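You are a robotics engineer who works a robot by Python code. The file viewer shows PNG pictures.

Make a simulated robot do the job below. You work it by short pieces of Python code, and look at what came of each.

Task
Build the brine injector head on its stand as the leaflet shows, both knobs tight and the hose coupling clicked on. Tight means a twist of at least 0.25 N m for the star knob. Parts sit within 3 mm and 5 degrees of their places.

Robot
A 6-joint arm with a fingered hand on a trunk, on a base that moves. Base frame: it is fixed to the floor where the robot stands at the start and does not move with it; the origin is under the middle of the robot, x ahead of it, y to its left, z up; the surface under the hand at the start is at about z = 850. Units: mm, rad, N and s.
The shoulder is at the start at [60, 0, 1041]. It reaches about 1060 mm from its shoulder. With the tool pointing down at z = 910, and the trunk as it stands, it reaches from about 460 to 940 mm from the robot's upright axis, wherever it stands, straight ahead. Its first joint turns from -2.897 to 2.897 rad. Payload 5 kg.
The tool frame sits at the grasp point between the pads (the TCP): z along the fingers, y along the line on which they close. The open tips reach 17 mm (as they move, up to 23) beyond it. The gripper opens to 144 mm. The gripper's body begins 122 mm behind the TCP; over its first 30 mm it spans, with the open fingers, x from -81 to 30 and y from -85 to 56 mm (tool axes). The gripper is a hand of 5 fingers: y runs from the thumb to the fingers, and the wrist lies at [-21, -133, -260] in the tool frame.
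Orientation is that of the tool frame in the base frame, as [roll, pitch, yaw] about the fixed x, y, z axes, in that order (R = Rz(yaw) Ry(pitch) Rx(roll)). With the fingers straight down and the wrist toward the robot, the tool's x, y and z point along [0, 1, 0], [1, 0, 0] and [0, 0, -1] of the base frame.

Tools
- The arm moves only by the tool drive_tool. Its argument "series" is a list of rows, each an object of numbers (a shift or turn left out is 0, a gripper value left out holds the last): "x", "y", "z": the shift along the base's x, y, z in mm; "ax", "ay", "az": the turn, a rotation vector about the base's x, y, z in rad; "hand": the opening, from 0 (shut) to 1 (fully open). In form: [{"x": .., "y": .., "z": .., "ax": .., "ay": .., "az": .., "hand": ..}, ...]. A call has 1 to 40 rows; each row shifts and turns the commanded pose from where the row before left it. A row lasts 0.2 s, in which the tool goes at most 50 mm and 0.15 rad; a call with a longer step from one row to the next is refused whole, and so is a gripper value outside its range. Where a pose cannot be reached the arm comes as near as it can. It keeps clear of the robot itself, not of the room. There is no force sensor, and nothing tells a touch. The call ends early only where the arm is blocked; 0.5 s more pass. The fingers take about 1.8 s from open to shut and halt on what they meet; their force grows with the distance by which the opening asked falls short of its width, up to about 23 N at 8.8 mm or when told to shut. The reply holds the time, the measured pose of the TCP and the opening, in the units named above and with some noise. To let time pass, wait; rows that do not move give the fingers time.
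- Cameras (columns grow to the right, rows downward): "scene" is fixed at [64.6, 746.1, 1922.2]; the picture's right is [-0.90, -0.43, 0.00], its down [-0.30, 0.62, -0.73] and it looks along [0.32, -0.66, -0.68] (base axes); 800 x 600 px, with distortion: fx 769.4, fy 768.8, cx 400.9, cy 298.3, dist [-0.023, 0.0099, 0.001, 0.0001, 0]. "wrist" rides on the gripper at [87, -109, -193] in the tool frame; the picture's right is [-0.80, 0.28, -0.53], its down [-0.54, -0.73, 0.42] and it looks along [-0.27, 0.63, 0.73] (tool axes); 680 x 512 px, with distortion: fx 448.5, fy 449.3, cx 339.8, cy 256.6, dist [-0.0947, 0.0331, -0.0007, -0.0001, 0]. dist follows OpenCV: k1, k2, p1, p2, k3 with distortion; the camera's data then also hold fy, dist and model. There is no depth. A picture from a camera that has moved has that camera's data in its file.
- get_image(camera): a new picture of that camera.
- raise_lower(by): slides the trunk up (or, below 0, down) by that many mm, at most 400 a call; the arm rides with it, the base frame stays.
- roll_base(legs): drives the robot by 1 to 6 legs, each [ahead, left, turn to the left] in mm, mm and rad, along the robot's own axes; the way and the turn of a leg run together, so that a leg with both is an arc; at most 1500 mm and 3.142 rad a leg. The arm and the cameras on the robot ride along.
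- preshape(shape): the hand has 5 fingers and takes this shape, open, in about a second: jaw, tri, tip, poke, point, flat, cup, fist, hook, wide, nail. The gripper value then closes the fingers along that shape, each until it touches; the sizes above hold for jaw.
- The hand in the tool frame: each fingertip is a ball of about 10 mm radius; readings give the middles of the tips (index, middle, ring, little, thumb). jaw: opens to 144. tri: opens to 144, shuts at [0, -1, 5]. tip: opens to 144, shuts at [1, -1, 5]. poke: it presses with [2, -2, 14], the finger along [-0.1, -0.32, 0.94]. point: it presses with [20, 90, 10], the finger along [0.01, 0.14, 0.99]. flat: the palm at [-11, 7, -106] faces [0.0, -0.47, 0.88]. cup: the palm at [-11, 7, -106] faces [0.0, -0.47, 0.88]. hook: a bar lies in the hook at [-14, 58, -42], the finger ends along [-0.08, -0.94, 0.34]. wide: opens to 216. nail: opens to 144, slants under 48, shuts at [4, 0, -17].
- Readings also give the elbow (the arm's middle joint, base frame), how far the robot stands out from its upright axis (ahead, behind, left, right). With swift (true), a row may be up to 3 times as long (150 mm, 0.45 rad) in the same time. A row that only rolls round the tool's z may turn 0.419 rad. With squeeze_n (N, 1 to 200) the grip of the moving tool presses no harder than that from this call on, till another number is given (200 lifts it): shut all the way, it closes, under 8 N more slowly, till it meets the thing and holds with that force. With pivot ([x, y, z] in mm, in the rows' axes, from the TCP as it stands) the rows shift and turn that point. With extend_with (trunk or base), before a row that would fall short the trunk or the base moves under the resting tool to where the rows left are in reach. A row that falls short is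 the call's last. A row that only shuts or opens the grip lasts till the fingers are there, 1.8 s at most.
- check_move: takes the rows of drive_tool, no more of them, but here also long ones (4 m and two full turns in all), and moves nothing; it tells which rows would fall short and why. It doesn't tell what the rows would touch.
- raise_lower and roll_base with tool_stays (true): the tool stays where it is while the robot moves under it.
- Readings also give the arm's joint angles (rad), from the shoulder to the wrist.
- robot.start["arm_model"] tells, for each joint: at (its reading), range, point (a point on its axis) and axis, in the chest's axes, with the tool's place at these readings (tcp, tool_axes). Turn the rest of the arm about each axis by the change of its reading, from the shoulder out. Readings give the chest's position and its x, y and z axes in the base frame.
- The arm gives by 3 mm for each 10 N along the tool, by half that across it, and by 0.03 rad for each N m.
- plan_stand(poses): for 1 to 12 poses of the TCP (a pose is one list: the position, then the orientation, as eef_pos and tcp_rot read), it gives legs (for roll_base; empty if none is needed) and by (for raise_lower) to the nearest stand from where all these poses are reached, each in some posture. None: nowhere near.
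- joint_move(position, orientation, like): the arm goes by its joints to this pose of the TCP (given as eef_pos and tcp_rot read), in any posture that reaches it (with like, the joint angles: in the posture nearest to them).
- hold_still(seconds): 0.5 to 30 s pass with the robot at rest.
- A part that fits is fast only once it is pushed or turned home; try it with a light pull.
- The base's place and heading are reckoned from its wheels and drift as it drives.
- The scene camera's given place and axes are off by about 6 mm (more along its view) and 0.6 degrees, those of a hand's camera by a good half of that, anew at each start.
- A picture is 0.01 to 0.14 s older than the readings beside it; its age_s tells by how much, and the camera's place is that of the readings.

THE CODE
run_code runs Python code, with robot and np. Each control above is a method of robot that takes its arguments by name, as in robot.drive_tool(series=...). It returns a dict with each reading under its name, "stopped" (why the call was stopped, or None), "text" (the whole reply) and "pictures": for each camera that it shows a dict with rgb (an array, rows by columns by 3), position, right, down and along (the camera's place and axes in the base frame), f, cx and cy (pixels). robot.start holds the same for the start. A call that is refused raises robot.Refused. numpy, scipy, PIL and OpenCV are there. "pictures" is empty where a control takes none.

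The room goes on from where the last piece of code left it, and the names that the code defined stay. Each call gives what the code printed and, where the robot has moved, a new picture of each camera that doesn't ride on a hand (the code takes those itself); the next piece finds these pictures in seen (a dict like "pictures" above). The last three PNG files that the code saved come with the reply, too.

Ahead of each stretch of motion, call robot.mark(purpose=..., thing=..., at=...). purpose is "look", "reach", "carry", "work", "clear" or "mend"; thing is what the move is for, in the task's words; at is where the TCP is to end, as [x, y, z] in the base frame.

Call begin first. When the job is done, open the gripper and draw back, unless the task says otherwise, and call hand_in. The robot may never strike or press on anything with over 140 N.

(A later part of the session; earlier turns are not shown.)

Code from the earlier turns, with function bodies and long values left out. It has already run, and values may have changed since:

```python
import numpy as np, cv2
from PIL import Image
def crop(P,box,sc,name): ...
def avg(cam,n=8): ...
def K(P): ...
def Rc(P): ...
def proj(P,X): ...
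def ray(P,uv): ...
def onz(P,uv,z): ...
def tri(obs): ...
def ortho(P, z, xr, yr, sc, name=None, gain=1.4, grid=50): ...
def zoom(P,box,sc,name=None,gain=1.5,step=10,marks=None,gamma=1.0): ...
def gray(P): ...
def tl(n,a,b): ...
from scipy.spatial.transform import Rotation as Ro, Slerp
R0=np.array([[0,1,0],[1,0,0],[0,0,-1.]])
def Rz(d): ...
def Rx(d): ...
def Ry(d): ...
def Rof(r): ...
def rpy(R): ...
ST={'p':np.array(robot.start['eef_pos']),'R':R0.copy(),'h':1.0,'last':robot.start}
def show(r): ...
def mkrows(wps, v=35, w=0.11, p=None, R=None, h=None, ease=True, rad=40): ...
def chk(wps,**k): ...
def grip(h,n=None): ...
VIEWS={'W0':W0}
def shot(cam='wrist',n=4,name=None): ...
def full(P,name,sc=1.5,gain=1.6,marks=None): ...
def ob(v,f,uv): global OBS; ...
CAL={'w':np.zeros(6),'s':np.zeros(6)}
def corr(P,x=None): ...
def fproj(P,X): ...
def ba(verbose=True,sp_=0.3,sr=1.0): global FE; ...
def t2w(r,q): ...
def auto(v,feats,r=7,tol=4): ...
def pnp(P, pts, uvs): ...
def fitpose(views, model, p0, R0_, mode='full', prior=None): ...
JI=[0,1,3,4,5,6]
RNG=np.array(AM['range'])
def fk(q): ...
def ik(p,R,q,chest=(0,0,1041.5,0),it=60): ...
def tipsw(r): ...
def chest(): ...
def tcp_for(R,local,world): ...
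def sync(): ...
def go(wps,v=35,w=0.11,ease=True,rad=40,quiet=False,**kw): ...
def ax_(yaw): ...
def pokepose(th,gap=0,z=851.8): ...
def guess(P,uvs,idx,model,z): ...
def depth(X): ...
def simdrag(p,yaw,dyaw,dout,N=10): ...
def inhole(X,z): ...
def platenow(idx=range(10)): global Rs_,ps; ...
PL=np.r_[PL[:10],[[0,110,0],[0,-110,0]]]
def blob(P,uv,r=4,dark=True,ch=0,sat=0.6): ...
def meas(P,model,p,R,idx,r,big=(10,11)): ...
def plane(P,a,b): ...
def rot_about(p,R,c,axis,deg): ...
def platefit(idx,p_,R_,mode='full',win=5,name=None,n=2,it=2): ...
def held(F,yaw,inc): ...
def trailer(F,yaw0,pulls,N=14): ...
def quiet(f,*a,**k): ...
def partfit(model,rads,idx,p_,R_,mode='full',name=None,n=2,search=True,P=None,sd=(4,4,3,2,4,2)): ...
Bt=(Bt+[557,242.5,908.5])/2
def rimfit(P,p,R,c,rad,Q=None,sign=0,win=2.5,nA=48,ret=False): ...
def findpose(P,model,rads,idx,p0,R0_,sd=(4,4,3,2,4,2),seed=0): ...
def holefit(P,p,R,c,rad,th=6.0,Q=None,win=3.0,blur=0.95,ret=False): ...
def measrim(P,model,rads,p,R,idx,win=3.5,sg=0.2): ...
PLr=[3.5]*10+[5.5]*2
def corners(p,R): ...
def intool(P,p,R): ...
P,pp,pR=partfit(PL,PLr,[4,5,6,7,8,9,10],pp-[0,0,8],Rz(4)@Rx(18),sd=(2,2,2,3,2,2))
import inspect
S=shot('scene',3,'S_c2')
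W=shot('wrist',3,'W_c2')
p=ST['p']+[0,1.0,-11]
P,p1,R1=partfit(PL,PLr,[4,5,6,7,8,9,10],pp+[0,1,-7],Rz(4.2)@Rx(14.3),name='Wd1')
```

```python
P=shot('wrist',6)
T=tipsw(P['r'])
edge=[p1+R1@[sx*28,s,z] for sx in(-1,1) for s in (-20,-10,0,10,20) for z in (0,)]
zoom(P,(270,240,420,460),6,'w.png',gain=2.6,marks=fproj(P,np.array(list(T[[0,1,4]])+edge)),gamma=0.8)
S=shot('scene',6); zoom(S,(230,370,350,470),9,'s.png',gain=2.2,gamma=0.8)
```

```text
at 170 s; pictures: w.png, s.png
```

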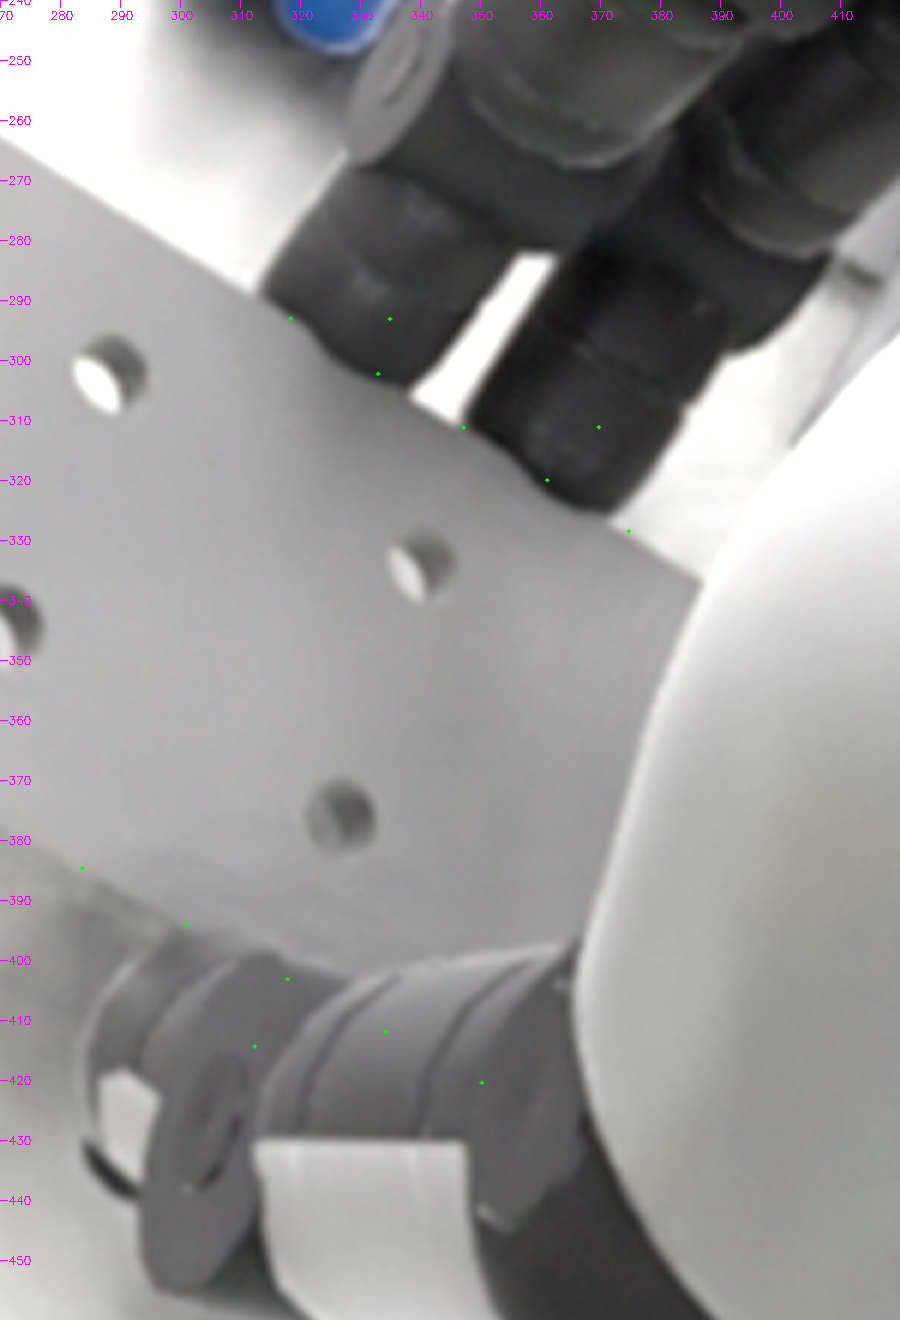

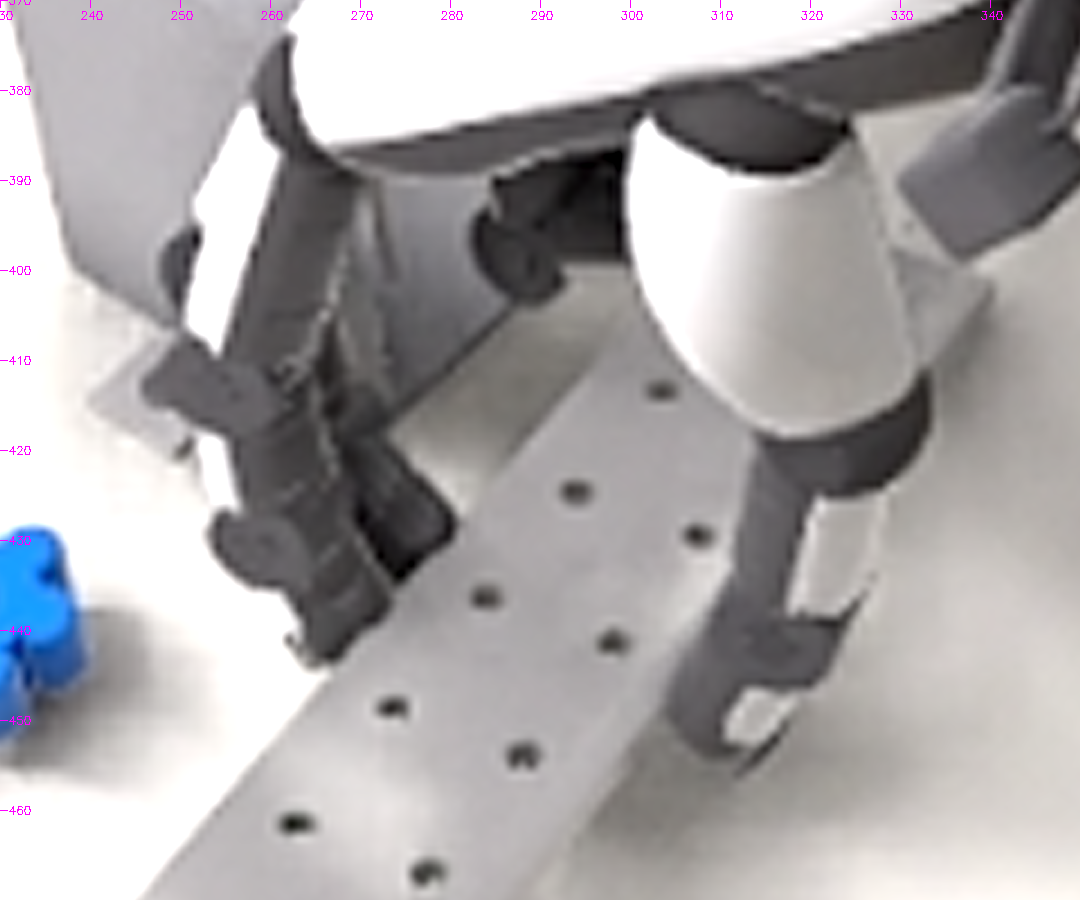

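```python
pp,pR=p1,R1
r=grip(0.44)
d=-5.0*pR[:,1]
r=go([(ST['p']+d+[0,0,0.5],None)],v=5)
P,p1,R1=partfit(PL,PLr,[4,5,6,7,8,9,10],pp,pR,name='Wd2',n=4)
def intool(P,p_,R_):
    Pc=P; r=P['r']
    # tool pose from the camera's pose (same noise as the fit)
    Rc=np.c_[P['right'],P['down'],P['along']]
    return Rc
print(p1, corners(p1,R1).round(1))
edge=[p1+R1@[sx*28,s,z] for sx in(-1,1) for s in (-20,-10,0,10,20) for z in (0,)]
zoom(P,(270,240,420,460),5,'w.png',gain=2.6,marks=fproj(P,np.array(list(tipsw(P['r'])[[0,1,4]])+edge)),gamma=0.8)
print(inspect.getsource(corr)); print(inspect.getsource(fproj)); print(CAL)
```

```text
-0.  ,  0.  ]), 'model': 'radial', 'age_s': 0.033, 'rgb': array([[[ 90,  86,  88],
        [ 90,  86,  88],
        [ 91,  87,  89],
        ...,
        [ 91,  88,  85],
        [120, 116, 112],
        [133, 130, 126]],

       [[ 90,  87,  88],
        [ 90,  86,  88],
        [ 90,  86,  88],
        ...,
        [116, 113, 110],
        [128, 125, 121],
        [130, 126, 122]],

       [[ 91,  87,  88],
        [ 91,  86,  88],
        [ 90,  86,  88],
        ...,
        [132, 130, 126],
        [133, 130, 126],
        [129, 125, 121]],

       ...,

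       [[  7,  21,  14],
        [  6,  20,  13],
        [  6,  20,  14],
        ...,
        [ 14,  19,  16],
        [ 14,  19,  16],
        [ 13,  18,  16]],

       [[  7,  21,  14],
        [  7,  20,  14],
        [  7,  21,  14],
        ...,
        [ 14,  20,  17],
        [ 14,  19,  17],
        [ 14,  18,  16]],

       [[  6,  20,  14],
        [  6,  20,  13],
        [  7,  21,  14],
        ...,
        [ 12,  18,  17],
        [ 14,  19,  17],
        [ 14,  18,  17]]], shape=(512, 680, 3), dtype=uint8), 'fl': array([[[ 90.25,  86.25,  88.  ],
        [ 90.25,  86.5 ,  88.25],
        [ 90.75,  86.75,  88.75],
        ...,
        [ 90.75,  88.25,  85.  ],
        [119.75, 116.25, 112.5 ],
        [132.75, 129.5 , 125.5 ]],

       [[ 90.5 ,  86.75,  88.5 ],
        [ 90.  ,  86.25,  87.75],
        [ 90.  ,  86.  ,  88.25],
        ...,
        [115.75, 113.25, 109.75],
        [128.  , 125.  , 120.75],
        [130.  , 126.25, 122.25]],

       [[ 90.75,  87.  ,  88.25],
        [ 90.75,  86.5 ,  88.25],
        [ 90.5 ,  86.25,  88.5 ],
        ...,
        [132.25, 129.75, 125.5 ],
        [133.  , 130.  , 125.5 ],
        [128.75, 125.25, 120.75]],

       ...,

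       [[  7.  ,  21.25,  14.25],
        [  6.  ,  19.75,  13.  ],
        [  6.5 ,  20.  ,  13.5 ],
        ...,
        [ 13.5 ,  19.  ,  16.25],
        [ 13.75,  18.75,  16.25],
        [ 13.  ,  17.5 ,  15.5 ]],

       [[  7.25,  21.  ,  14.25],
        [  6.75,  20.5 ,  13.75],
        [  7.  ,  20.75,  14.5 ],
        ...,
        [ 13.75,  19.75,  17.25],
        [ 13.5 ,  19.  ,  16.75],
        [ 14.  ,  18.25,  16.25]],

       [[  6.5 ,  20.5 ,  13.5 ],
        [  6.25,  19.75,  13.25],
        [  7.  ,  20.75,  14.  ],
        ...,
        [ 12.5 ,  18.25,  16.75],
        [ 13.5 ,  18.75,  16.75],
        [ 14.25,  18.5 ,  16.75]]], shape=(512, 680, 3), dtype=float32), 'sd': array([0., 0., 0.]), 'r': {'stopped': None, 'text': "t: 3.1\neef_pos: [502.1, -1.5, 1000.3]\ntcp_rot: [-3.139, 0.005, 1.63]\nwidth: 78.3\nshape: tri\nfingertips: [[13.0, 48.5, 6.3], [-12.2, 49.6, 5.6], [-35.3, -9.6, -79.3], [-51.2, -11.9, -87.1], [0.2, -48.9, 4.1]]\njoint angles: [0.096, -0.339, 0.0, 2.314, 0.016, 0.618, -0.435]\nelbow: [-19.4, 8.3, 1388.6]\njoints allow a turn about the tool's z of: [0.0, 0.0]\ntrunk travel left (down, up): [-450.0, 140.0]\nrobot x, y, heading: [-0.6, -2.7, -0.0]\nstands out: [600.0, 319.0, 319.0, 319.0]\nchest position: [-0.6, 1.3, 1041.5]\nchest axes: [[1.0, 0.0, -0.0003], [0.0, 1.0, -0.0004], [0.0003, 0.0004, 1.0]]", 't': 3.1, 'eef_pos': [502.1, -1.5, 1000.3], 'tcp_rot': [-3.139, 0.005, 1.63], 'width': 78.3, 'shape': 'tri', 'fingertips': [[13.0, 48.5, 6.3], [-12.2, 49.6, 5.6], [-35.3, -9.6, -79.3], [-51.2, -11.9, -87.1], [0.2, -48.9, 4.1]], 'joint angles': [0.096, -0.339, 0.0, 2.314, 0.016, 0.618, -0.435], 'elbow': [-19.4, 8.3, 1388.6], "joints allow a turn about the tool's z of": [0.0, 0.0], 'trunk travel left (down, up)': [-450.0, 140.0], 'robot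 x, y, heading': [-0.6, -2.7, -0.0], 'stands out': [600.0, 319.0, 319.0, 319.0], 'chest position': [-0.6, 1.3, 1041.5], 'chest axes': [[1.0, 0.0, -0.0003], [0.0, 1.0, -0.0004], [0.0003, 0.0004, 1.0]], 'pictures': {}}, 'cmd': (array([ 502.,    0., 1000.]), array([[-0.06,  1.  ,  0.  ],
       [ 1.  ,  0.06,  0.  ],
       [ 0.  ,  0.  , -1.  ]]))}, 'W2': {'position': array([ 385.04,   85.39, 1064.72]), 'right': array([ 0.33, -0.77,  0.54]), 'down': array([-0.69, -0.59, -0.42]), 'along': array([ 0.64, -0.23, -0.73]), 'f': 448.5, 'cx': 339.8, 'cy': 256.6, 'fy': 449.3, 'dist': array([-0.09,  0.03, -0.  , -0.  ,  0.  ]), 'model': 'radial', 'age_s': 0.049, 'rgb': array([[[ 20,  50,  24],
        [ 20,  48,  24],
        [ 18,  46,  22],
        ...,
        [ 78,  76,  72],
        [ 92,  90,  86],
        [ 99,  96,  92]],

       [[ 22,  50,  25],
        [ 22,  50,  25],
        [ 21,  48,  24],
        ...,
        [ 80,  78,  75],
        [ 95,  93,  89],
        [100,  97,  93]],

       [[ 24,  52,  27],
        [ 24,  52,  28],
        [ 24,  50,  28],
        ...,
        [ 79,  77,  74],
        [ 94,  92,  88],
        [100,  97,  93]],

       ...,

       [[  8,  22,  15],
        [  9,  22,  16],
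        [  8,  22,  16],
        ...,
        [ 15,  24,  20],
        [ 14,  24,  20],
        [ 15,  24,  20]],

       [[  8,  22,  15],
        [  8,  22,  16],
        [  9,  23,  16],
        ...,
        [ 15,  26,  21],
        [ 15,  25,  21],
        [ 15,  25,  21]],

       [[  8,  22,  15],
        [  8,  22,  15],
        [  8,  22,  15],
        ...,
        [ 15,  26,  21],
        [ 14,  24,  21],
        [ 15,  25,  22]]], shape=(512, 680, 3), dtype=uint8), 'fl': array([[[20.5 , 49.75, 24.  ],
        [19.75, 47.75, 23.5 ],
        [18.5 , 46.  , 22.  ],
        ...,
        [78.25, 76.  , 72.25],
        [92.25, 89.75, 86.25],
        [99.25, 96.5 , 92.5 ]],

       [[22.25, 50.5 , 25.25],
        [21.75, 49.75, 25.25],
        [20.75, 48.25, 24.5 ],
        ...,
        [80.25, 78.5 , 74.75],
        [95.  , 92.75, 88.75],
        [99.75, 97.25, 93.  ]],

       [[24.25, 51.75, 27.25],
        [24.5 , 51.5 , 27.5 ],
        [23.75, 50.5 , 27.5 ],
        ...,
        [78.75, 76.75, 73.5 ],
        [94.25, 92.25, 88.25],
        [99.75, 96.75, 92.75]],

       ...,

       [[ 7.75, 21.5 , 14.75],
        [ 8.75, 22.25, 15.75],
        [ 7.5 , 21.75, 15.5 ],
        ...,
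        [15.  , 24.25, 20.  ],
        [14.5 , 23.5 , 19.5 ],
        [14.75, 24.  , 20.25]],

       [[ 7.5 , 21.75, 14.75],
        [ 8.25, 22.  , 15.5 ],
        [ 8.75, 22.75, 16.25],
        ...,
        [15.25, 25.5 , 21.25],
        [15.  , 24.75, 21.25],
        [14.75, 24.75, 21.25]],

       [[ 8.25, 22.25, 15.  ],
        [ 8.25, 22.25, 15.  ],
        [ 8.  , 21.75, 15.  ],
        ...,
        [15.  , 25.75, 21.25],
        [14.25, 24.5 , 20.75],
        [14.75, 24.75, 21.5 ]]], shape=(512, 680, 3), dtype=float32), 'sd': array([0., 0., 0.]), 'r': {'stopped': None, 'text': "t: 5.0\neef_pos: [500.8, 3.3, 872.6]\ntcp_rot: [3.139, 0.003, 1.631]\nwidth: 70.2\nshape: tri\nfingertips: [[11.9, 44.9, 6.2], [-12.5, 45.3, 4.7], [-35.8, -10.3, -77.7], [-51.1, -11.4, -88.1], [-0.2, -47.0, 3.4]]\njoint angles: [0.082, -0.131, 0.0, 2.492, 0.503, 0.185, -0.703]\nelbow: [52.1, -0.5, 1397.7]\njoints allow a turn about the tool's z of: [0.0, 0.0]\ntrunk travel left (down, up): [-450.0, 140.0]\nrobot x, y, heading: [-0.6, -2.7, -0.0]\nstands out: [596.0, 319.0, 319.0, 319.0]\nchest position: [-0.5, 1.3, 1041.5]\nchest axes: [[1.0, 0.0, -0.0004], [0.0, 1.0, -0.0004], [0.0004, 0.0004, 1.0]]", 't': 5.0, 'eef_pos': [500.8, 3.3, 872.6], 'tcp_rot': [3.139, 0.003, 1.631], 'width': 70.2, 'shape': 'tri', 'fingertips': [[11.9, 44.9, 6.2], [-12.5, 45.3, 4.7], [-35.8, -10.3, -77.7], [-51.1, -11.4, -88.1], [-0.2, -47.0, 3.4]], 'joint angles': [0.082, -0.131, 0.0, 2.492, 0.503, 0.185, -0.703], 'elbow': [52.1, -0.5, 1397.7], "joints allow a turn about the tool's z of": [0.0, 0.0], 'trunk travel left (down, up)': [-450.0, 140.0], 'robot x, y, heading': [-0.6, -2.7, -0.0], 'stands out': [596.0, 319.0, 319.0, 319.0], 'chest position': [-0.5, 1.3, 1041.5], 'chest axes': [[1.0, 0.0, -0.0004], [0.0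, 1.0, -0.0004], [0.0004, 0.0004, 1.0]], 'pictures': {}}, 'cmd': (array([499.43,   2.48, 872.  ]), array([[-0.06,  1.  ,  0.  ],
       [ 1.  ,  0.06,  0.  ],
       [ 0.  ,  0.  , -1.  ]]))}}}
at 172 s; pictures: scene, w.png
```

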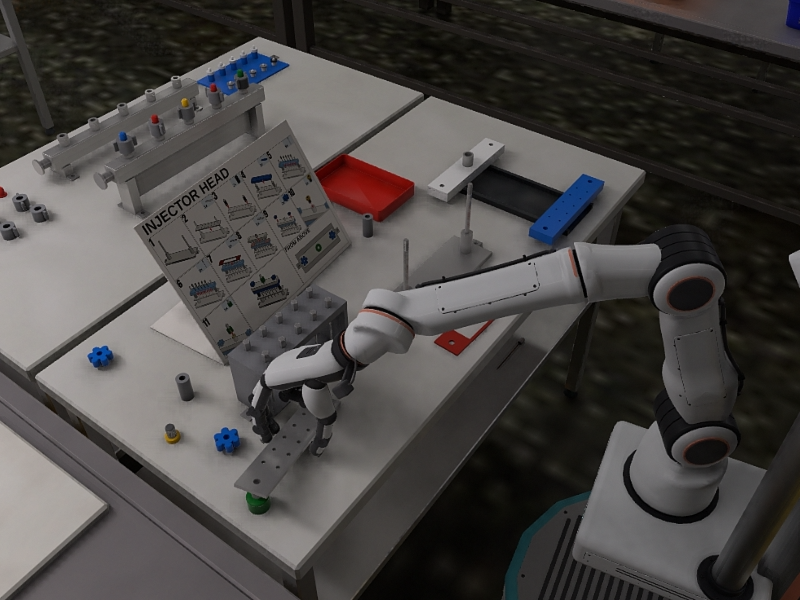

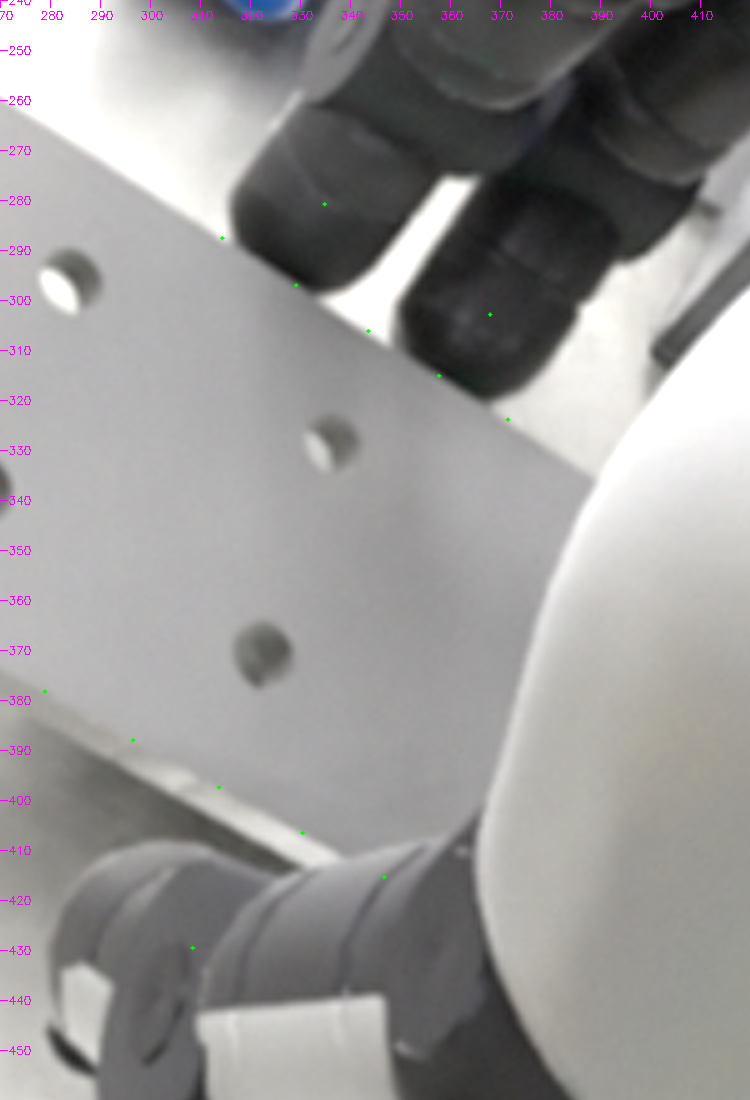

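```python
r=ST['last']; print(r['eef_pos'],ST['p'],r['fingertips'],r['width'])
CAMT=dict(p=np.array([87,-109,-193.]))
W0=VIEWS['Wd2']
# tool pose from the camera data of the picture
Rc_all=[]
for k,v in VIEWS.items():
    if k.startswith('W') and 'r' in v:
        Rc=np.c_[v['right'],v['down'],v['along']]; Rt=Rof(v['r'])
        Rc_all.append((Ro.from_matrix(Rt.T@Rc).as_quat(),Rt.T@(v['position']-np.array(v['r']['eef_pos']))))
Qs=Ro.from_quat([a for a,b in Rc_all]); RCT=Qs.mean().as_matrix(); PCT=np.mean([b for a,b in Rc_all],0)
print(len(Rc_all),PCT,np.std([b for a,b in Rc_all],0),RCT.T.round(3).tolist())
def toolpose(P):
    Rc=np.c_[P['right'],P['down'],P['along']]; U,_,Vt=np.linalg.svd(Rc); Rc=U@Vt
    Rt=Rc@RCT.T; return P['position']-Rt@PCT,Rt
def rel(P,p_,R_):
    pt,Rt=toolpose(P); q=(pt-p_)@R_; e=Ro.from_matrix(R_.T@Rt@R0.T).as_euler('ZXY',degrees=True)
    print('  tcp',pt.round(1),'in part frame',q.round(1),'hand yaw,inc,roll rel part',e.round(1)); return q,e
rel(VIEWS['Wd1'],pp,pR); rel(W0,p1,R1); print(p1,Ro.from_matrix(R1).as_euler('ZXY',degrees=True))
```

```text
[560.9, 130.9, 889.2] [559.73 129.46 886.77] [[13.1, 42.1, 5.6], [-11.7, 42.0, 5.6], [-35.4, -9.8, -79.5], [-52.5, -11.9, -87.9], [-0.9, -42.4, 4.1]] 62.2
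30 [  87.92 -108.9  -192.85] [0.91 1.   0.56] [[-0.796, 0.284, -0.534], [-0.543, -0.726, 0.423], [-0.268, 0.627, 0.732]]
  tcp [558.8 135.7 891.3] in part frame [-0.  -0.1  2. ] hand yaw,inc,roll rel part [-0.8 -0.2 -0.8]
  tcp [559.3 131.2 889.3] in part frame [-0.4 -4.1 -0.2] hand yaw,inc,roll rel part [-0.4  0.2 -1.8]
[559.46 135.14 890.52] [ 3.72 13.99  0.75]
at 172 s; pictures: none, as the robot has not moved
```

```python
pp,pR=p1,R1
r=go([(ST['p']-1.0*pR[:,1],None,0.31)],v=5)
r=robot.drive_tool(series=[dict(hand=0.31)]); show(r)
P,p1,R1=partfit(PL,PLr,[4,5,6,7,8,9,10],pp,pR,name='Wd3',n=3); rel(P,p1,R1)
r=go([(ST['p']+[0,0,10],None)],v=5)
P,p2,R2=partfit(PL,PLr,[4,5,6,7,8,9,10],p1+[0,0,7],R1,name='Wd4',n=3); rel(P,p2,R2)
print(corners(p2,R2).round(1))
full(P,'w.png',1.4,1.5)
```

```text
t 172.5 pos [561.2 129.3 889.4] err [1.4  0.81 2.87] rot err mrad [-1.7 -2.7  2.2] w 50.7 stop None
  tips [[12.9, 35.6, 6.2], [-11.9, 36.0, 5.7], [-35.4, -9.8, -79.5], [-52.5, -11.9, -87.9], [0.0, -38.8, 4.8]] q [-0.456, 0.199, 0.0, 1.696, -0.286, 0.637, 0.405]
t 173.2 pos [560.6 129.9 887.2] err [0.8  1.41 0.67] rot err mrad [-1.8 -0.7  1.7] w 50.0 stop None
  tips [[13.0, 34.5, 5.7], [-12.1, 34.8, 5.3], [-34.9, -9.3, -86.6], [-51.1, -9.6, -93.5], [-0.2, -37.6, 3.9]] q [-0.456, 0.199, 0.0, 1.696, -0.284, 0.637, 0.405]
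Traceback (most recent call last):
  File "code90", line 4, in <module>
    P,p1,R1=partfit(PL,PLr,[4,5,6,7,8,9,10],pp,pR,name='Wd3',n=3); rel(P,p1,R1)
            ~~~~~~~^^^^^^^^^^^^^^^^^^^^^^^^^^^^^^^^^^^^^^^^^^^^^^
  File "code65", line 23, in partfit
    if search: p1,R1=findpose(P,model,rads,idx,p_,R_,sd)
                     ~~~~~~~~^^^^^^^^^^^^^^^^^^^^^^^^^^^
  File "code72", line 23, in findpose
    Q=corr(P); g=np.log(P['fl'][...,0].astype(np.float32)+8); idx=list(idx); maps=[]
  File "code9", line 12, in corr
    Q=dict(P); R=Rc(P).T; u,_,vt=np.linalg.svd(R); R=u@vt   # columns cam axes
                 ~~^^^
TypeError: 'numpy.ndarray' object is not callable
at 173 s; pictures: scene
```

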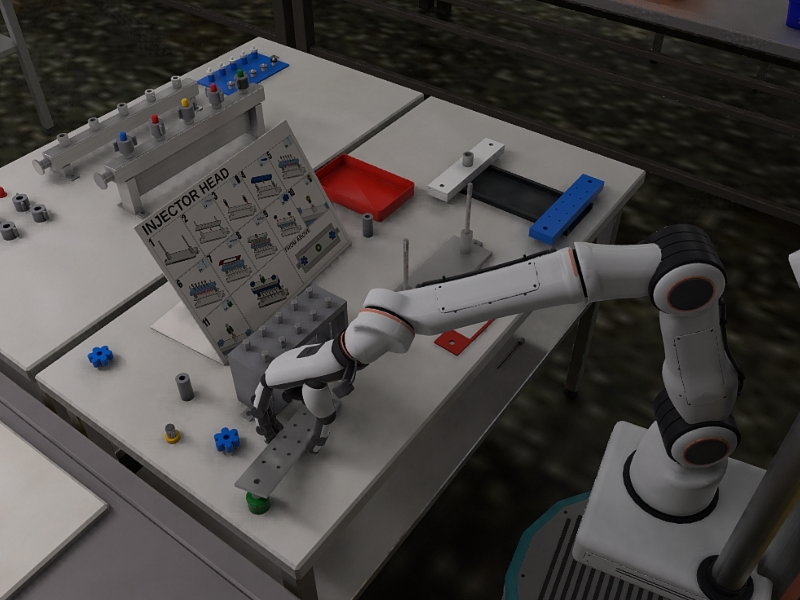

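```python
def Rc(P): return np.array([P['right'],P['down'],P['along']])
P,p1,R1=partfit(PL,PLr,[4,5,6,7,8,9,10],pp,pR,name='Wd3',n=3); rel(P,p1,R1)
r=go([(ST['p']+[0,0,10],None)],v=5)
P,p2,R2=partfit(PL,PLr,[4,5,6,7,8,9,10],p1+[0,0,7],R1,name='Wd4',n=3); rel(P,p2,R2)
print(corners(p2,R2).round(1))
full(P,'w.png',1.4,1.5)
```

```text
fit [559.62 135.46 889.34] ypr(deg) about z,y,x [ 3.82  0.68 14.46] rms 0.74 sd [0.13 0.05 0.22 0.23 0.33 0.14]
  yaw,inc,roll [ 3.64 14.46  0.7 ] tips in part frame [[35.4, 6.8, -5.5], [35.5, -18.3, -4.9], [-36.8, -6.0, -5.6]]
  tcp [560.3 130.2 888. ] in part frame [ 0.3 -5.4  0.1] hand yaw,inc,roll rel part [-0.4 -0.3 -1.9]
t 174.5 pos [560.2 128.4 893.5] err [ 0.4  -0.09 -3.03] rot err mrad [-1.8 -0.7  1.7] w 48.6 stop None
  tips [[11.3, 34.1, 6.6], [-11.9, 34.9, 6.1], [-35.4, -6.1, -93.0], [-52.0, -7.8, -100.6], [-0.4, -38.1, 3.7]] q [-0.456, 0.195, 0.0, 1.682, -0.288, 0.658, 0.394]
fit [558.93 134.79 894.72] ypr(deg) about z,y,x [ 4.25  0.86 13.37] rms 5.27 sd [0.13 0.05 0.23 0.24 0.34 0.13]
  yaw,inc,roll [ 4.04 13.37  0.89] tips in part frame [[35.3, 4.4, -5.0], [35.7, -18.8, -4.8], [-37.1, -6.4, -4.6]]
  tcp [560.8 129.6 895.5] in part frame [ 1.5 -4.9  2. ] hand yaw,inc,roll rel part [-0.8  0.8 -2. ]
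[[539.8   7.7 860.2]
 [595.6  11.8 859.4]
 [521.9 260.  920.3]
 [577.8 264.2 919.5]]
at 174 s; pictures: scene, w.png
```

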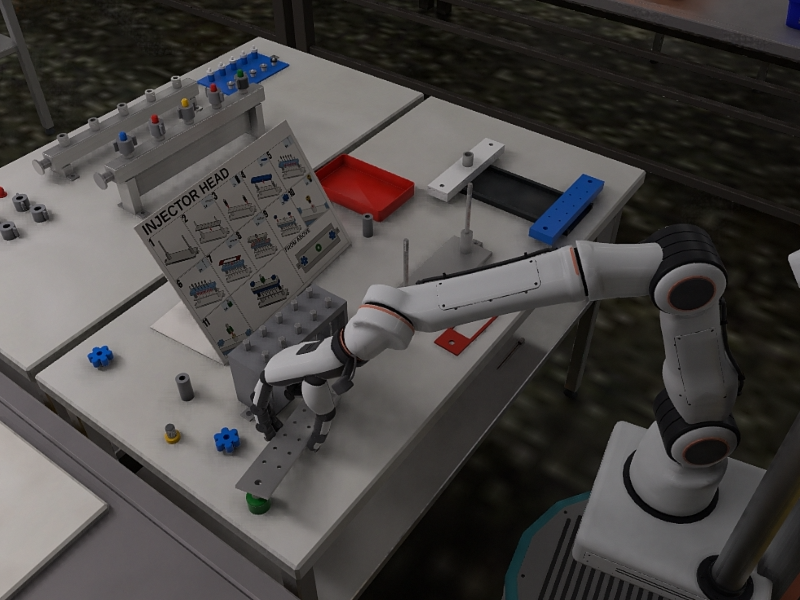

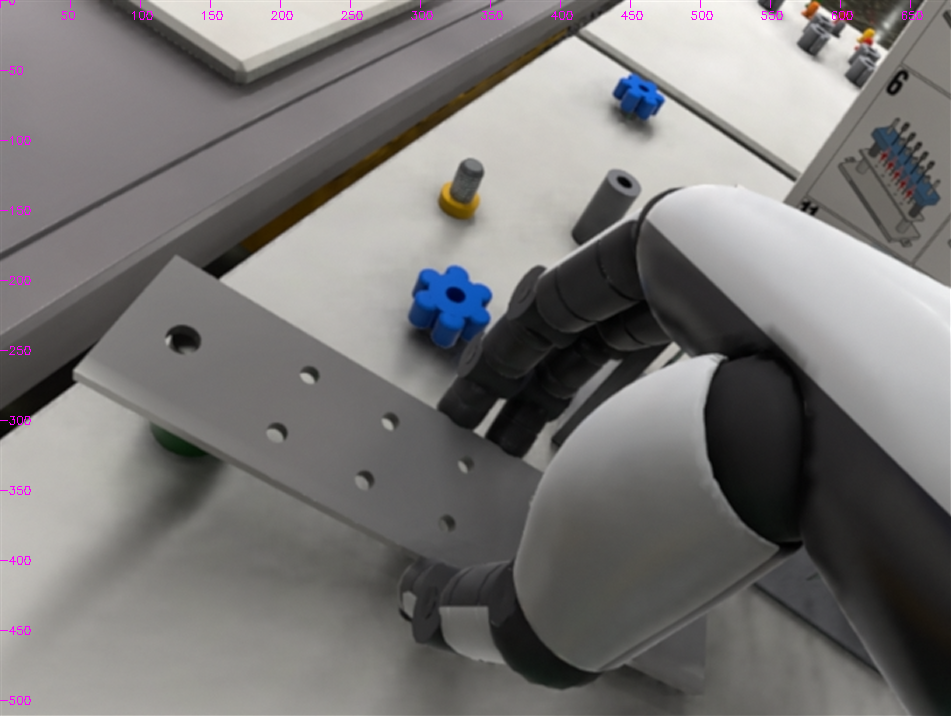

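```python
P,p2,R2=partfit(PL,PLr,[4,5,6,7,8,9],p2,R2,name='Wd4',n=4,search=False); rel(P,p2,R2)
P,p2,R2=partfit(PL,PLr,[4,5,6,7,8,9,10],p2,R2,P=P,search=False); rel(P,p2,R2)
print(corners(p2,R2).round(1))
a=zoom(VIEWS['Wd3'],(40,160,380,420),3,gain=1.8,marks=fproj(VIEWS['Wd3'],np.array([p1+R1@x for x in PL])),step=20)
b=zoom(P,(40,160,380,420),3,gain=1.8,marks=fproj(P,np.array([p2+R2@x for x in PL])),step=20)
Image.fromarray(np.vstack([a,b])).save('w.png')
```

```text
fit [559.5  134.87 894.77] ypr(deg) about z,y,x [ 4.56  0.02 11.75] rms 0.29 sd [0.17 0.05 0.3  0.32 0.36 0.17]
  yaw,inc,roll [ 4.56 11.75  0.02] tips in part frame [[34.7, 4.2, -5.4], [34.9, -19.0, -5.8], [-37.8, -6.0, -4.4]]
  tcp [560.8 129.6 895.5] in part frame [ 0.9 -5.1  1.8] hand yaw,inc,roll rel part [-1.3  2.4 -1.2]
fit [558.77 134.77 894.83] ypr(deg) about z,y,x [ 4.14  1.04 13.27] rms 5.43 sd [0.13 0.05 0.23 0.24 0.34 0.13]
  yaw,inc,roll [ 3.89 13.27  1.07] tips in part frame [[35.4, 4.4, -5.0], [36.0, -18.8, -4.8], [-37.0, -6.5, -4.9]]
  tcp [560.8 129.6 895.5] in part frame [ 1.6 -5.   1.9] hand yaw,inc,roll rel part [-0.7  0.9 -2.1]
[[539.3   7.7 860.6]
 [595.1  11.7 859.6]
 [522.1 260.1 920.3]
 [577.9 264.2 919.3]]
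at 174 s; pictures: w.png
```

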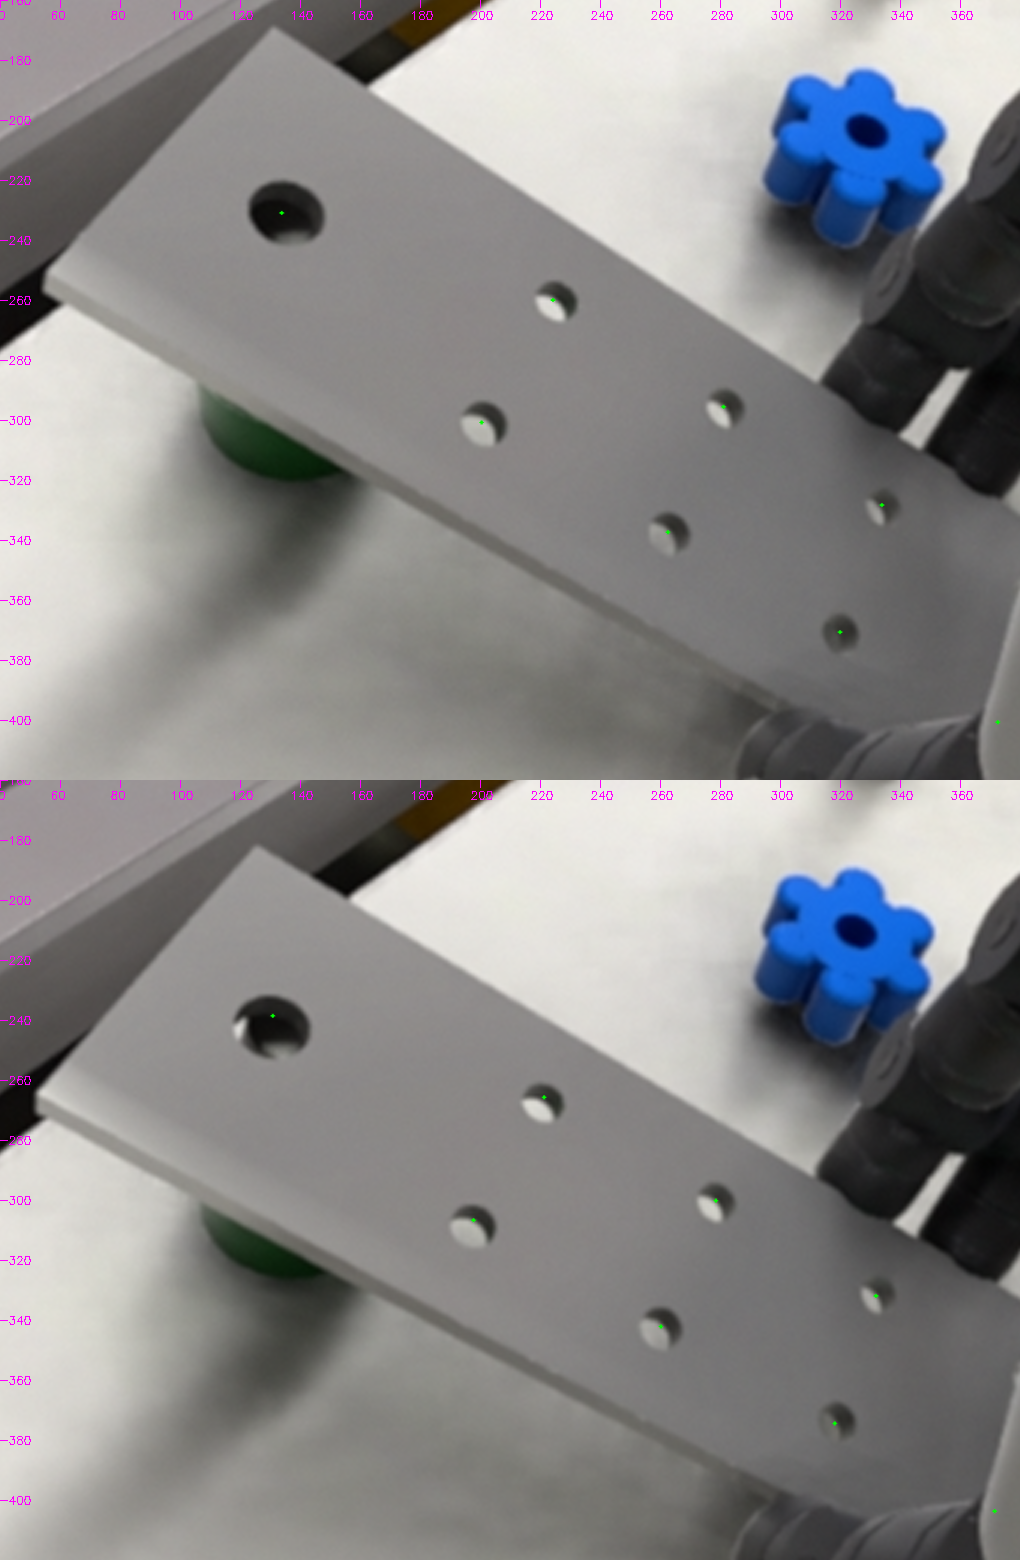

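```python
I6=[4,5,6,7,8,9]
P,p2,R2=partfit(PL,PLr,I6,p2,Rz(4.5)@Rx(11.75),P=P,search=False)
r=go([(ST['p']+[0,-0.5,7],None)],v=4)
P,p3,R3=partfit(PL,PLr,I6,p2+[0,0,6.5],Rz(4.5)@Rx(10),name='Wd5',n=3); rel(P,p3,R3)
print('left hole bottom',p3+R3@[0,110,-5],'foot',p3+R3@[0,-130,-5])
b=zoom(P,(40,160,420,460),3,'w.png',gain=1.8,marks=fproj(P,np.array([p3+R3@x for x in PL])),step=20)
```

```text
fit [559.46 134.9  894.82] ypr(deg) about z,y,x [ 4.69  0.34 11.97] rms 0.47 sd [0.17 0.05 0.3  0.32 0.36 0.17]
  yaw,inc,roll [ 4.62 11.97  0.35] tips in part frame [[34.7, 4.1, -5.2], [35.0, -19.1, -5.6], [-37.8, -6.0, -4.6]]
t 175.6 pos [560.  128.4 905.6] err [0.2  0.41 2.07] rot err mrad [-1.7 -3.6 -1.1] w 43.6 stop None
  tips [[12.6, 32.3, 6.6], [-13.9, 30.1, 4.7], [-34.8, -10.5, -78.2], [-51.1, -11.4, -87.4], [0.5, -33.9, 3.7]] q [-0.452, 0.188, 0.0, 1.669, -0.286, 0.681, 0.38]
fit [557.84 135.83 888.9 ] ypr(deg) about z,y,x [ 6.34  0.5  14.63] rms 0.59 sd [0.19 0.06 0.34 0.34 0.37 0.18]
  yaw,inc,roll [ 6.21 14.63  0.51] tips in part frame [[34.3, 7.7, 12.7], [30.7, -18.6, 14.7], [-32.5, -1.0, 13.0]]
  tcp [559.9 128.8 905. ] in part frame [ 1.2 -2.9 17.4] hand yaw,inc,roll rel part [-2.9 -0.4 -2.3]
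left hole bottom [546.14 242.89 911.84] foot [571.27  12.04 851.22]
at 176 s; pictures: scene, w.png
```

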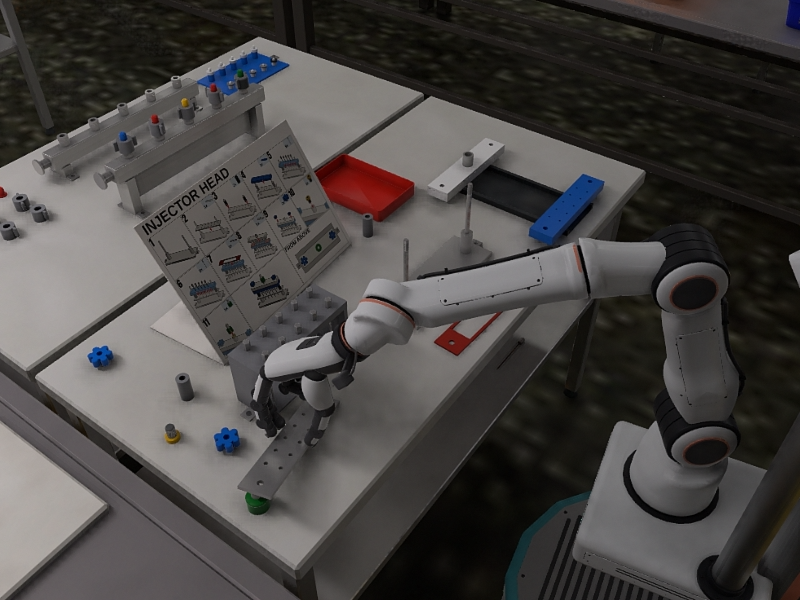

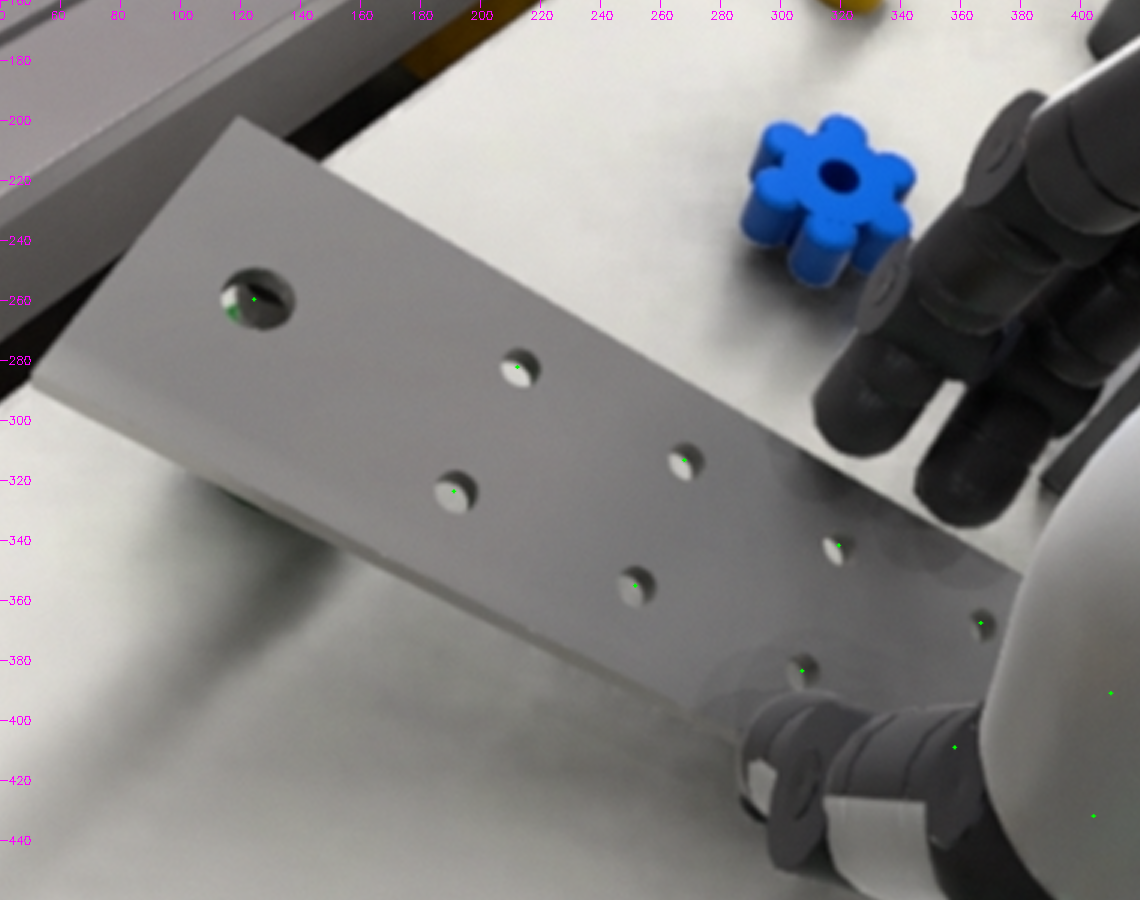

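```python
pp,pR=p3,R3
print(RNG, JI)
for k,v in VIEWS.items():
    if k.startswith('W') and 'r' in v: print(k,v['r']['shape'],v['r']['width'],end=' | ')
P=VIEWS['Wd5']
zoom(P,(280,100,560,380),4,'w.png',gain=2.8,gamma=0.8,step=20)
S=shot('scene',6,'Sd5'); zoom(S,(230,350,350,460),9,'s.png',gain=2.2,gamma=0.8)
```

```text
[[-2.86  2.86]
 [-1.47  2.06]
 [ 0.    0.  ]
 [ 0.03  2.57]
 [-2.86  2.86]
 [-2.86  2.86]
 [-3.    3.  ]] [0, 1, 3, 4, 5, 6]
W0 jaw 143.5 | W1 tri 78.3 | W2 tri 70.2 | W3 tri 70.3 | W4 tri 41.1 | W5 nail 62.2 | W6 nail 55.0 | W7 nail 49.4 | W8 nail 33.2 | W9 tri 138.0 | W10 tri 66.9 | W11 tri 66.9 | W12 tri 68.3 | W13 tri 68.4 | W14 tri 54.9 | W15 tri 48.0 | W16 poke 0.0 | W17 poke 0.0 | W18 poke 0.0 | W19 poke 0.0 | W20 tri 136.6 | W21 tri 71.7 | W22 tri 50.6 | W23 tri 48.2 | W24 tri 74.6 | W25 tri 20.1 | W26 tri 73.9 | W_c2 tri 49.7 | Wd1 tri 50.0 | Wd2 tri 62.2 | Wd3 tri 50.0 | Wd4 tri 48.6 | Wd5 tri 43.6 |
at 176 s; pictures: w.png, s.png
```

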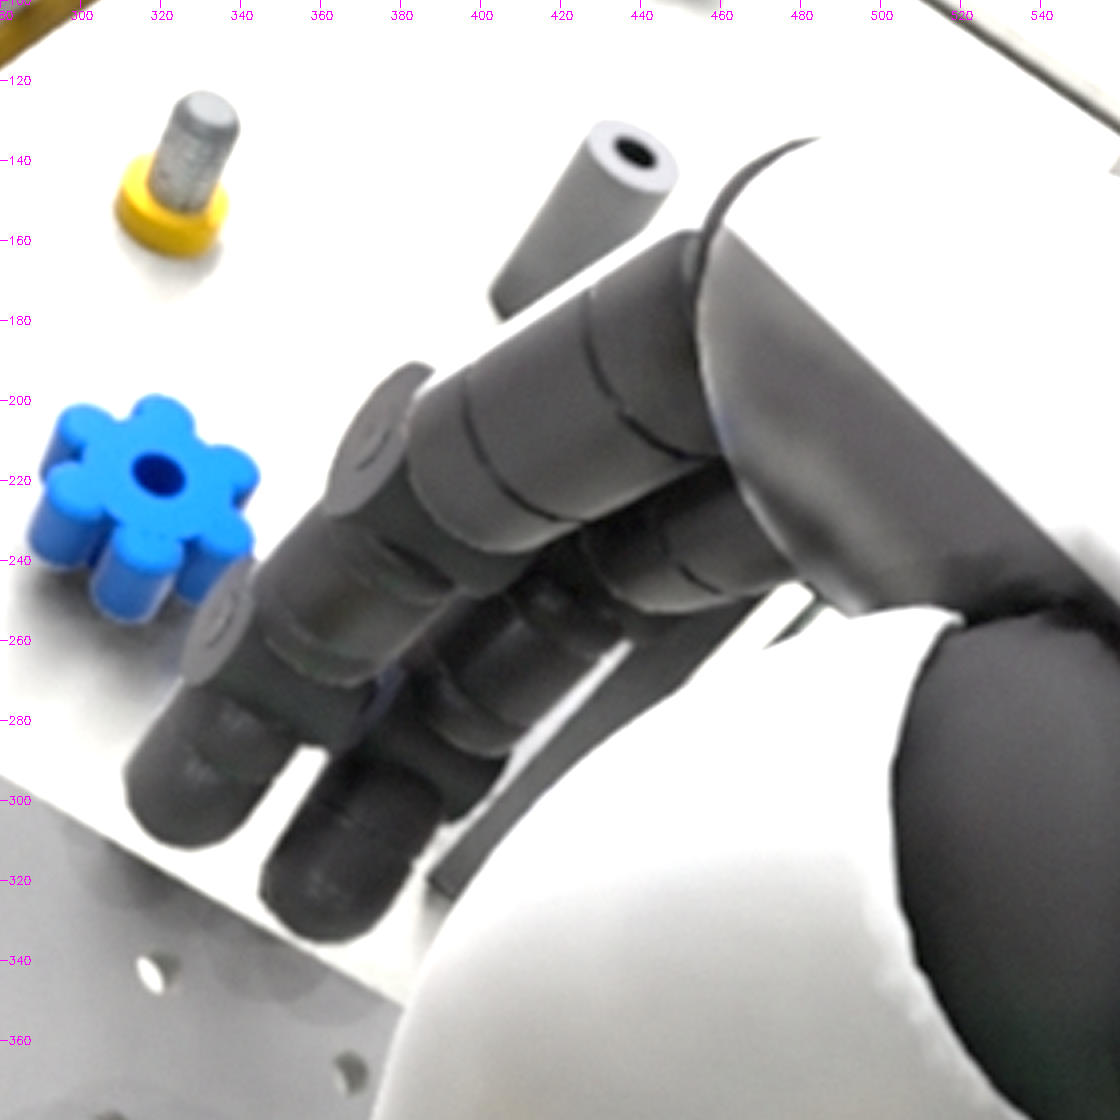

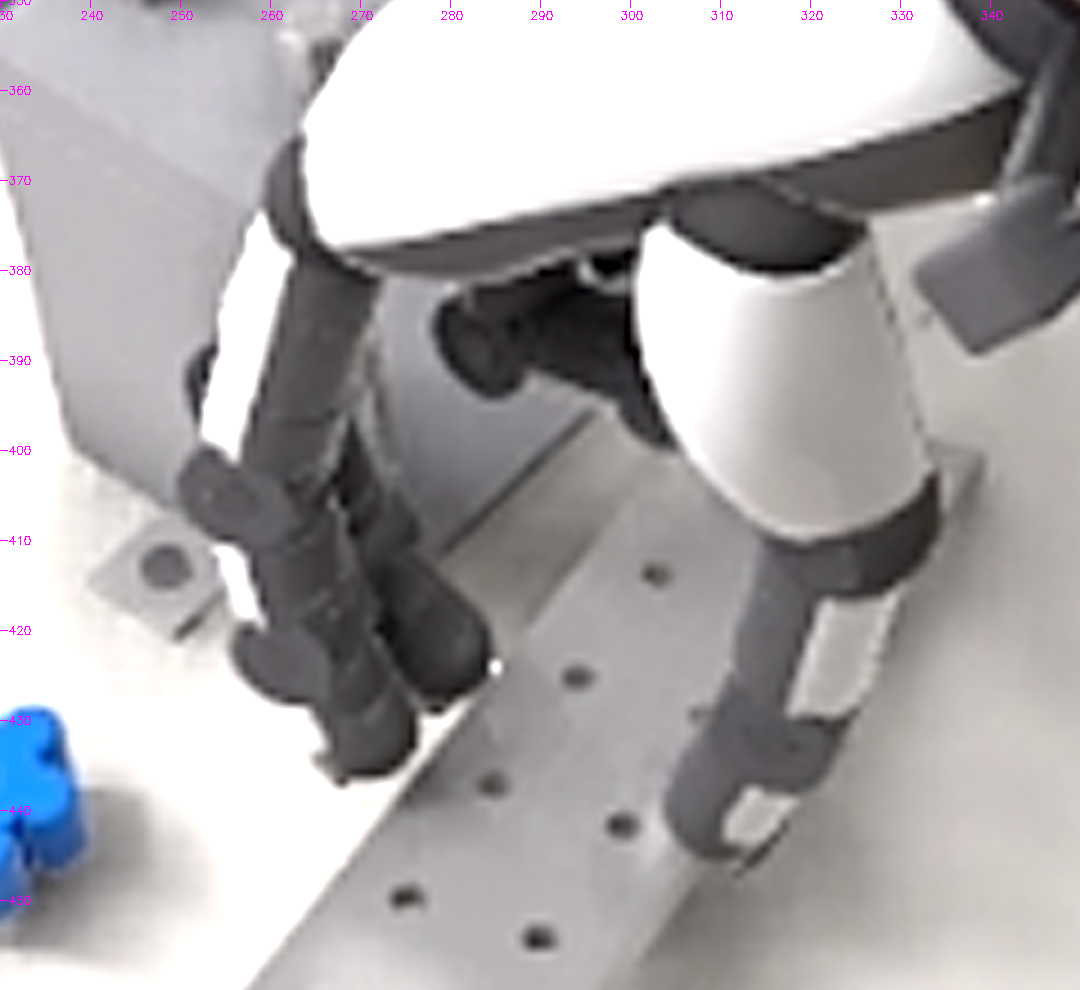

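```python
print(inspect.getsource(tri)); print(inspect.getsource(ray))
P=VIEWS['Wd5']; S=VIEWS['Sd5']
pt,Rt=toolpose(P)
def ontool(P,uv,x):
    pt,Rt=toolpose(P); o,d=ray(P,uv); o=(o-pt)@Rt; d=d@Rt; return o+d*(x-o[0])/d[0]
for nm,a,b in [('DIP',(335.5,254.5),(260.3,423.2)),('PIP',(373,209.5),(255.3,405.3)),('thIP',(306,423),(317.5,432.7))]:
    X=tri([(P,a),(S,b)]); X=X[0] if isinstance(X,tuple) else X
    print(nm,((X-pt)@Rt).round(1),'wrist only',[ontool(P,a,x).round(1) for x in (22,24)], 'scene only',)
print('tip',ontool(P,(328.5,294),12.3).round(1),ontool(P,(362.5,318),-12.3).round(1))
ims=[zoom(VIEWS[k],(280,140,480,460),2.5,gain=2.8,gamma=0.8,step=20) for k in ('W25','W8','W24')]
Image.fromarray(np.hstack(ims)).save('w.png')
```

```text
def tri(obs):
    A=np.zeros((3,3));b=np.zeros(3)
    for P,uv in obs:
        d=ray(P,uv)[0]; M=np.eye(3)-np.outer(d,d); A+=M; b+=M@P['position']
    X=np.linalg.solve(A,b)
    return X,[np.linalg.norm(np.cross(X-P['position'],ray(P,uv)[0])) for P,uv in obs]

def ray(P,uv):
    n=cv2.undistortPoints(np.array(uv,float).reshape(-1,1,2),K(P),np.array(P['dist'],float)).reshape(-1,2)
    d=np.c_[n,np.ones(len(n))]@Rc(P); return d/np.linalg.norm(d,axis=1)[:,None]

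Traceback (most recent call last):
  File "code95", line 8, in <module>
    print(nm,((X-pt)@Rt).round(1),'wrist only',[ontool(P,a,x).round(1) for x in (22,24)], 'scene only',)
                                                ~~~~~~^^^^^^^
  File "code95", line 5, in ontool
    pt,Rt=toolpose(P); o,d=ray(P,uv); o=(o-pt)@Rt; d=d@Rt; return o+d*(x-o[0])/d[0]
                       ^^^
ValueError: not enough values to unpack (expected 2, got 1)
at 176 s; pictures: none, as the robot has not moved
```

```python
def ontool(P,uv,x):
    pt,Rt=toolpose(P); Q=corr(P); o=(Q['position']-pt)@Rt; d=ray(Q,uv)[0]@Rt; return o+d*(x-o[0])/d[0]
for nm,a,b in [('DIP',(335.5,254.5),(260.3,423.2)),('PIP',(373,209.5),(255.3,405.3)),('thIP',(306,423),(317.5,432.7))]:
    X,e=tri([(corr(P),a),(corr(S),b)])
    print(nm,((X-pt)@Rt).round(1),np.round(e,1),'wrist only',[ontool(P,a,x).round(1) for x in (22,24)])
print('tip',ontool(P,(328.5,294),12.3).round(1),ontool(P,(362.5,318),-12.3).round(1))
ims=[zoom(VIEWS[k],(280,140,480,460),2.5,gain=2.8,gamma=0.8,step=20) for k in ('W25','W8','W24')]
Image.fromarray(np.hstack(ims)).save('w.png')
```

```text
DIP [ 26.5  42.5 -16.7] [0.5 0.5] wrist only [array([22. , 53.5, -3. ]), array([24. , 48.7, -8.7])]
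PIP [ 29.2  50.9 -51.3] [0.8 0.8] wrist only [array([ 22. ,  70.6, -32.7]), array([ 24. ,  65.2, -37.5])]
thIP [ 16.6 -52.7 -31.2] [1.7 1.7] wrist only [array([ 22. , -55.2, -43.2]), array([ 24. , -56.8, -47.7])]
tip [12.3 36.7  9.9] [-12.3  34.1   7.7]
at 176 s; pictures: w.png
```

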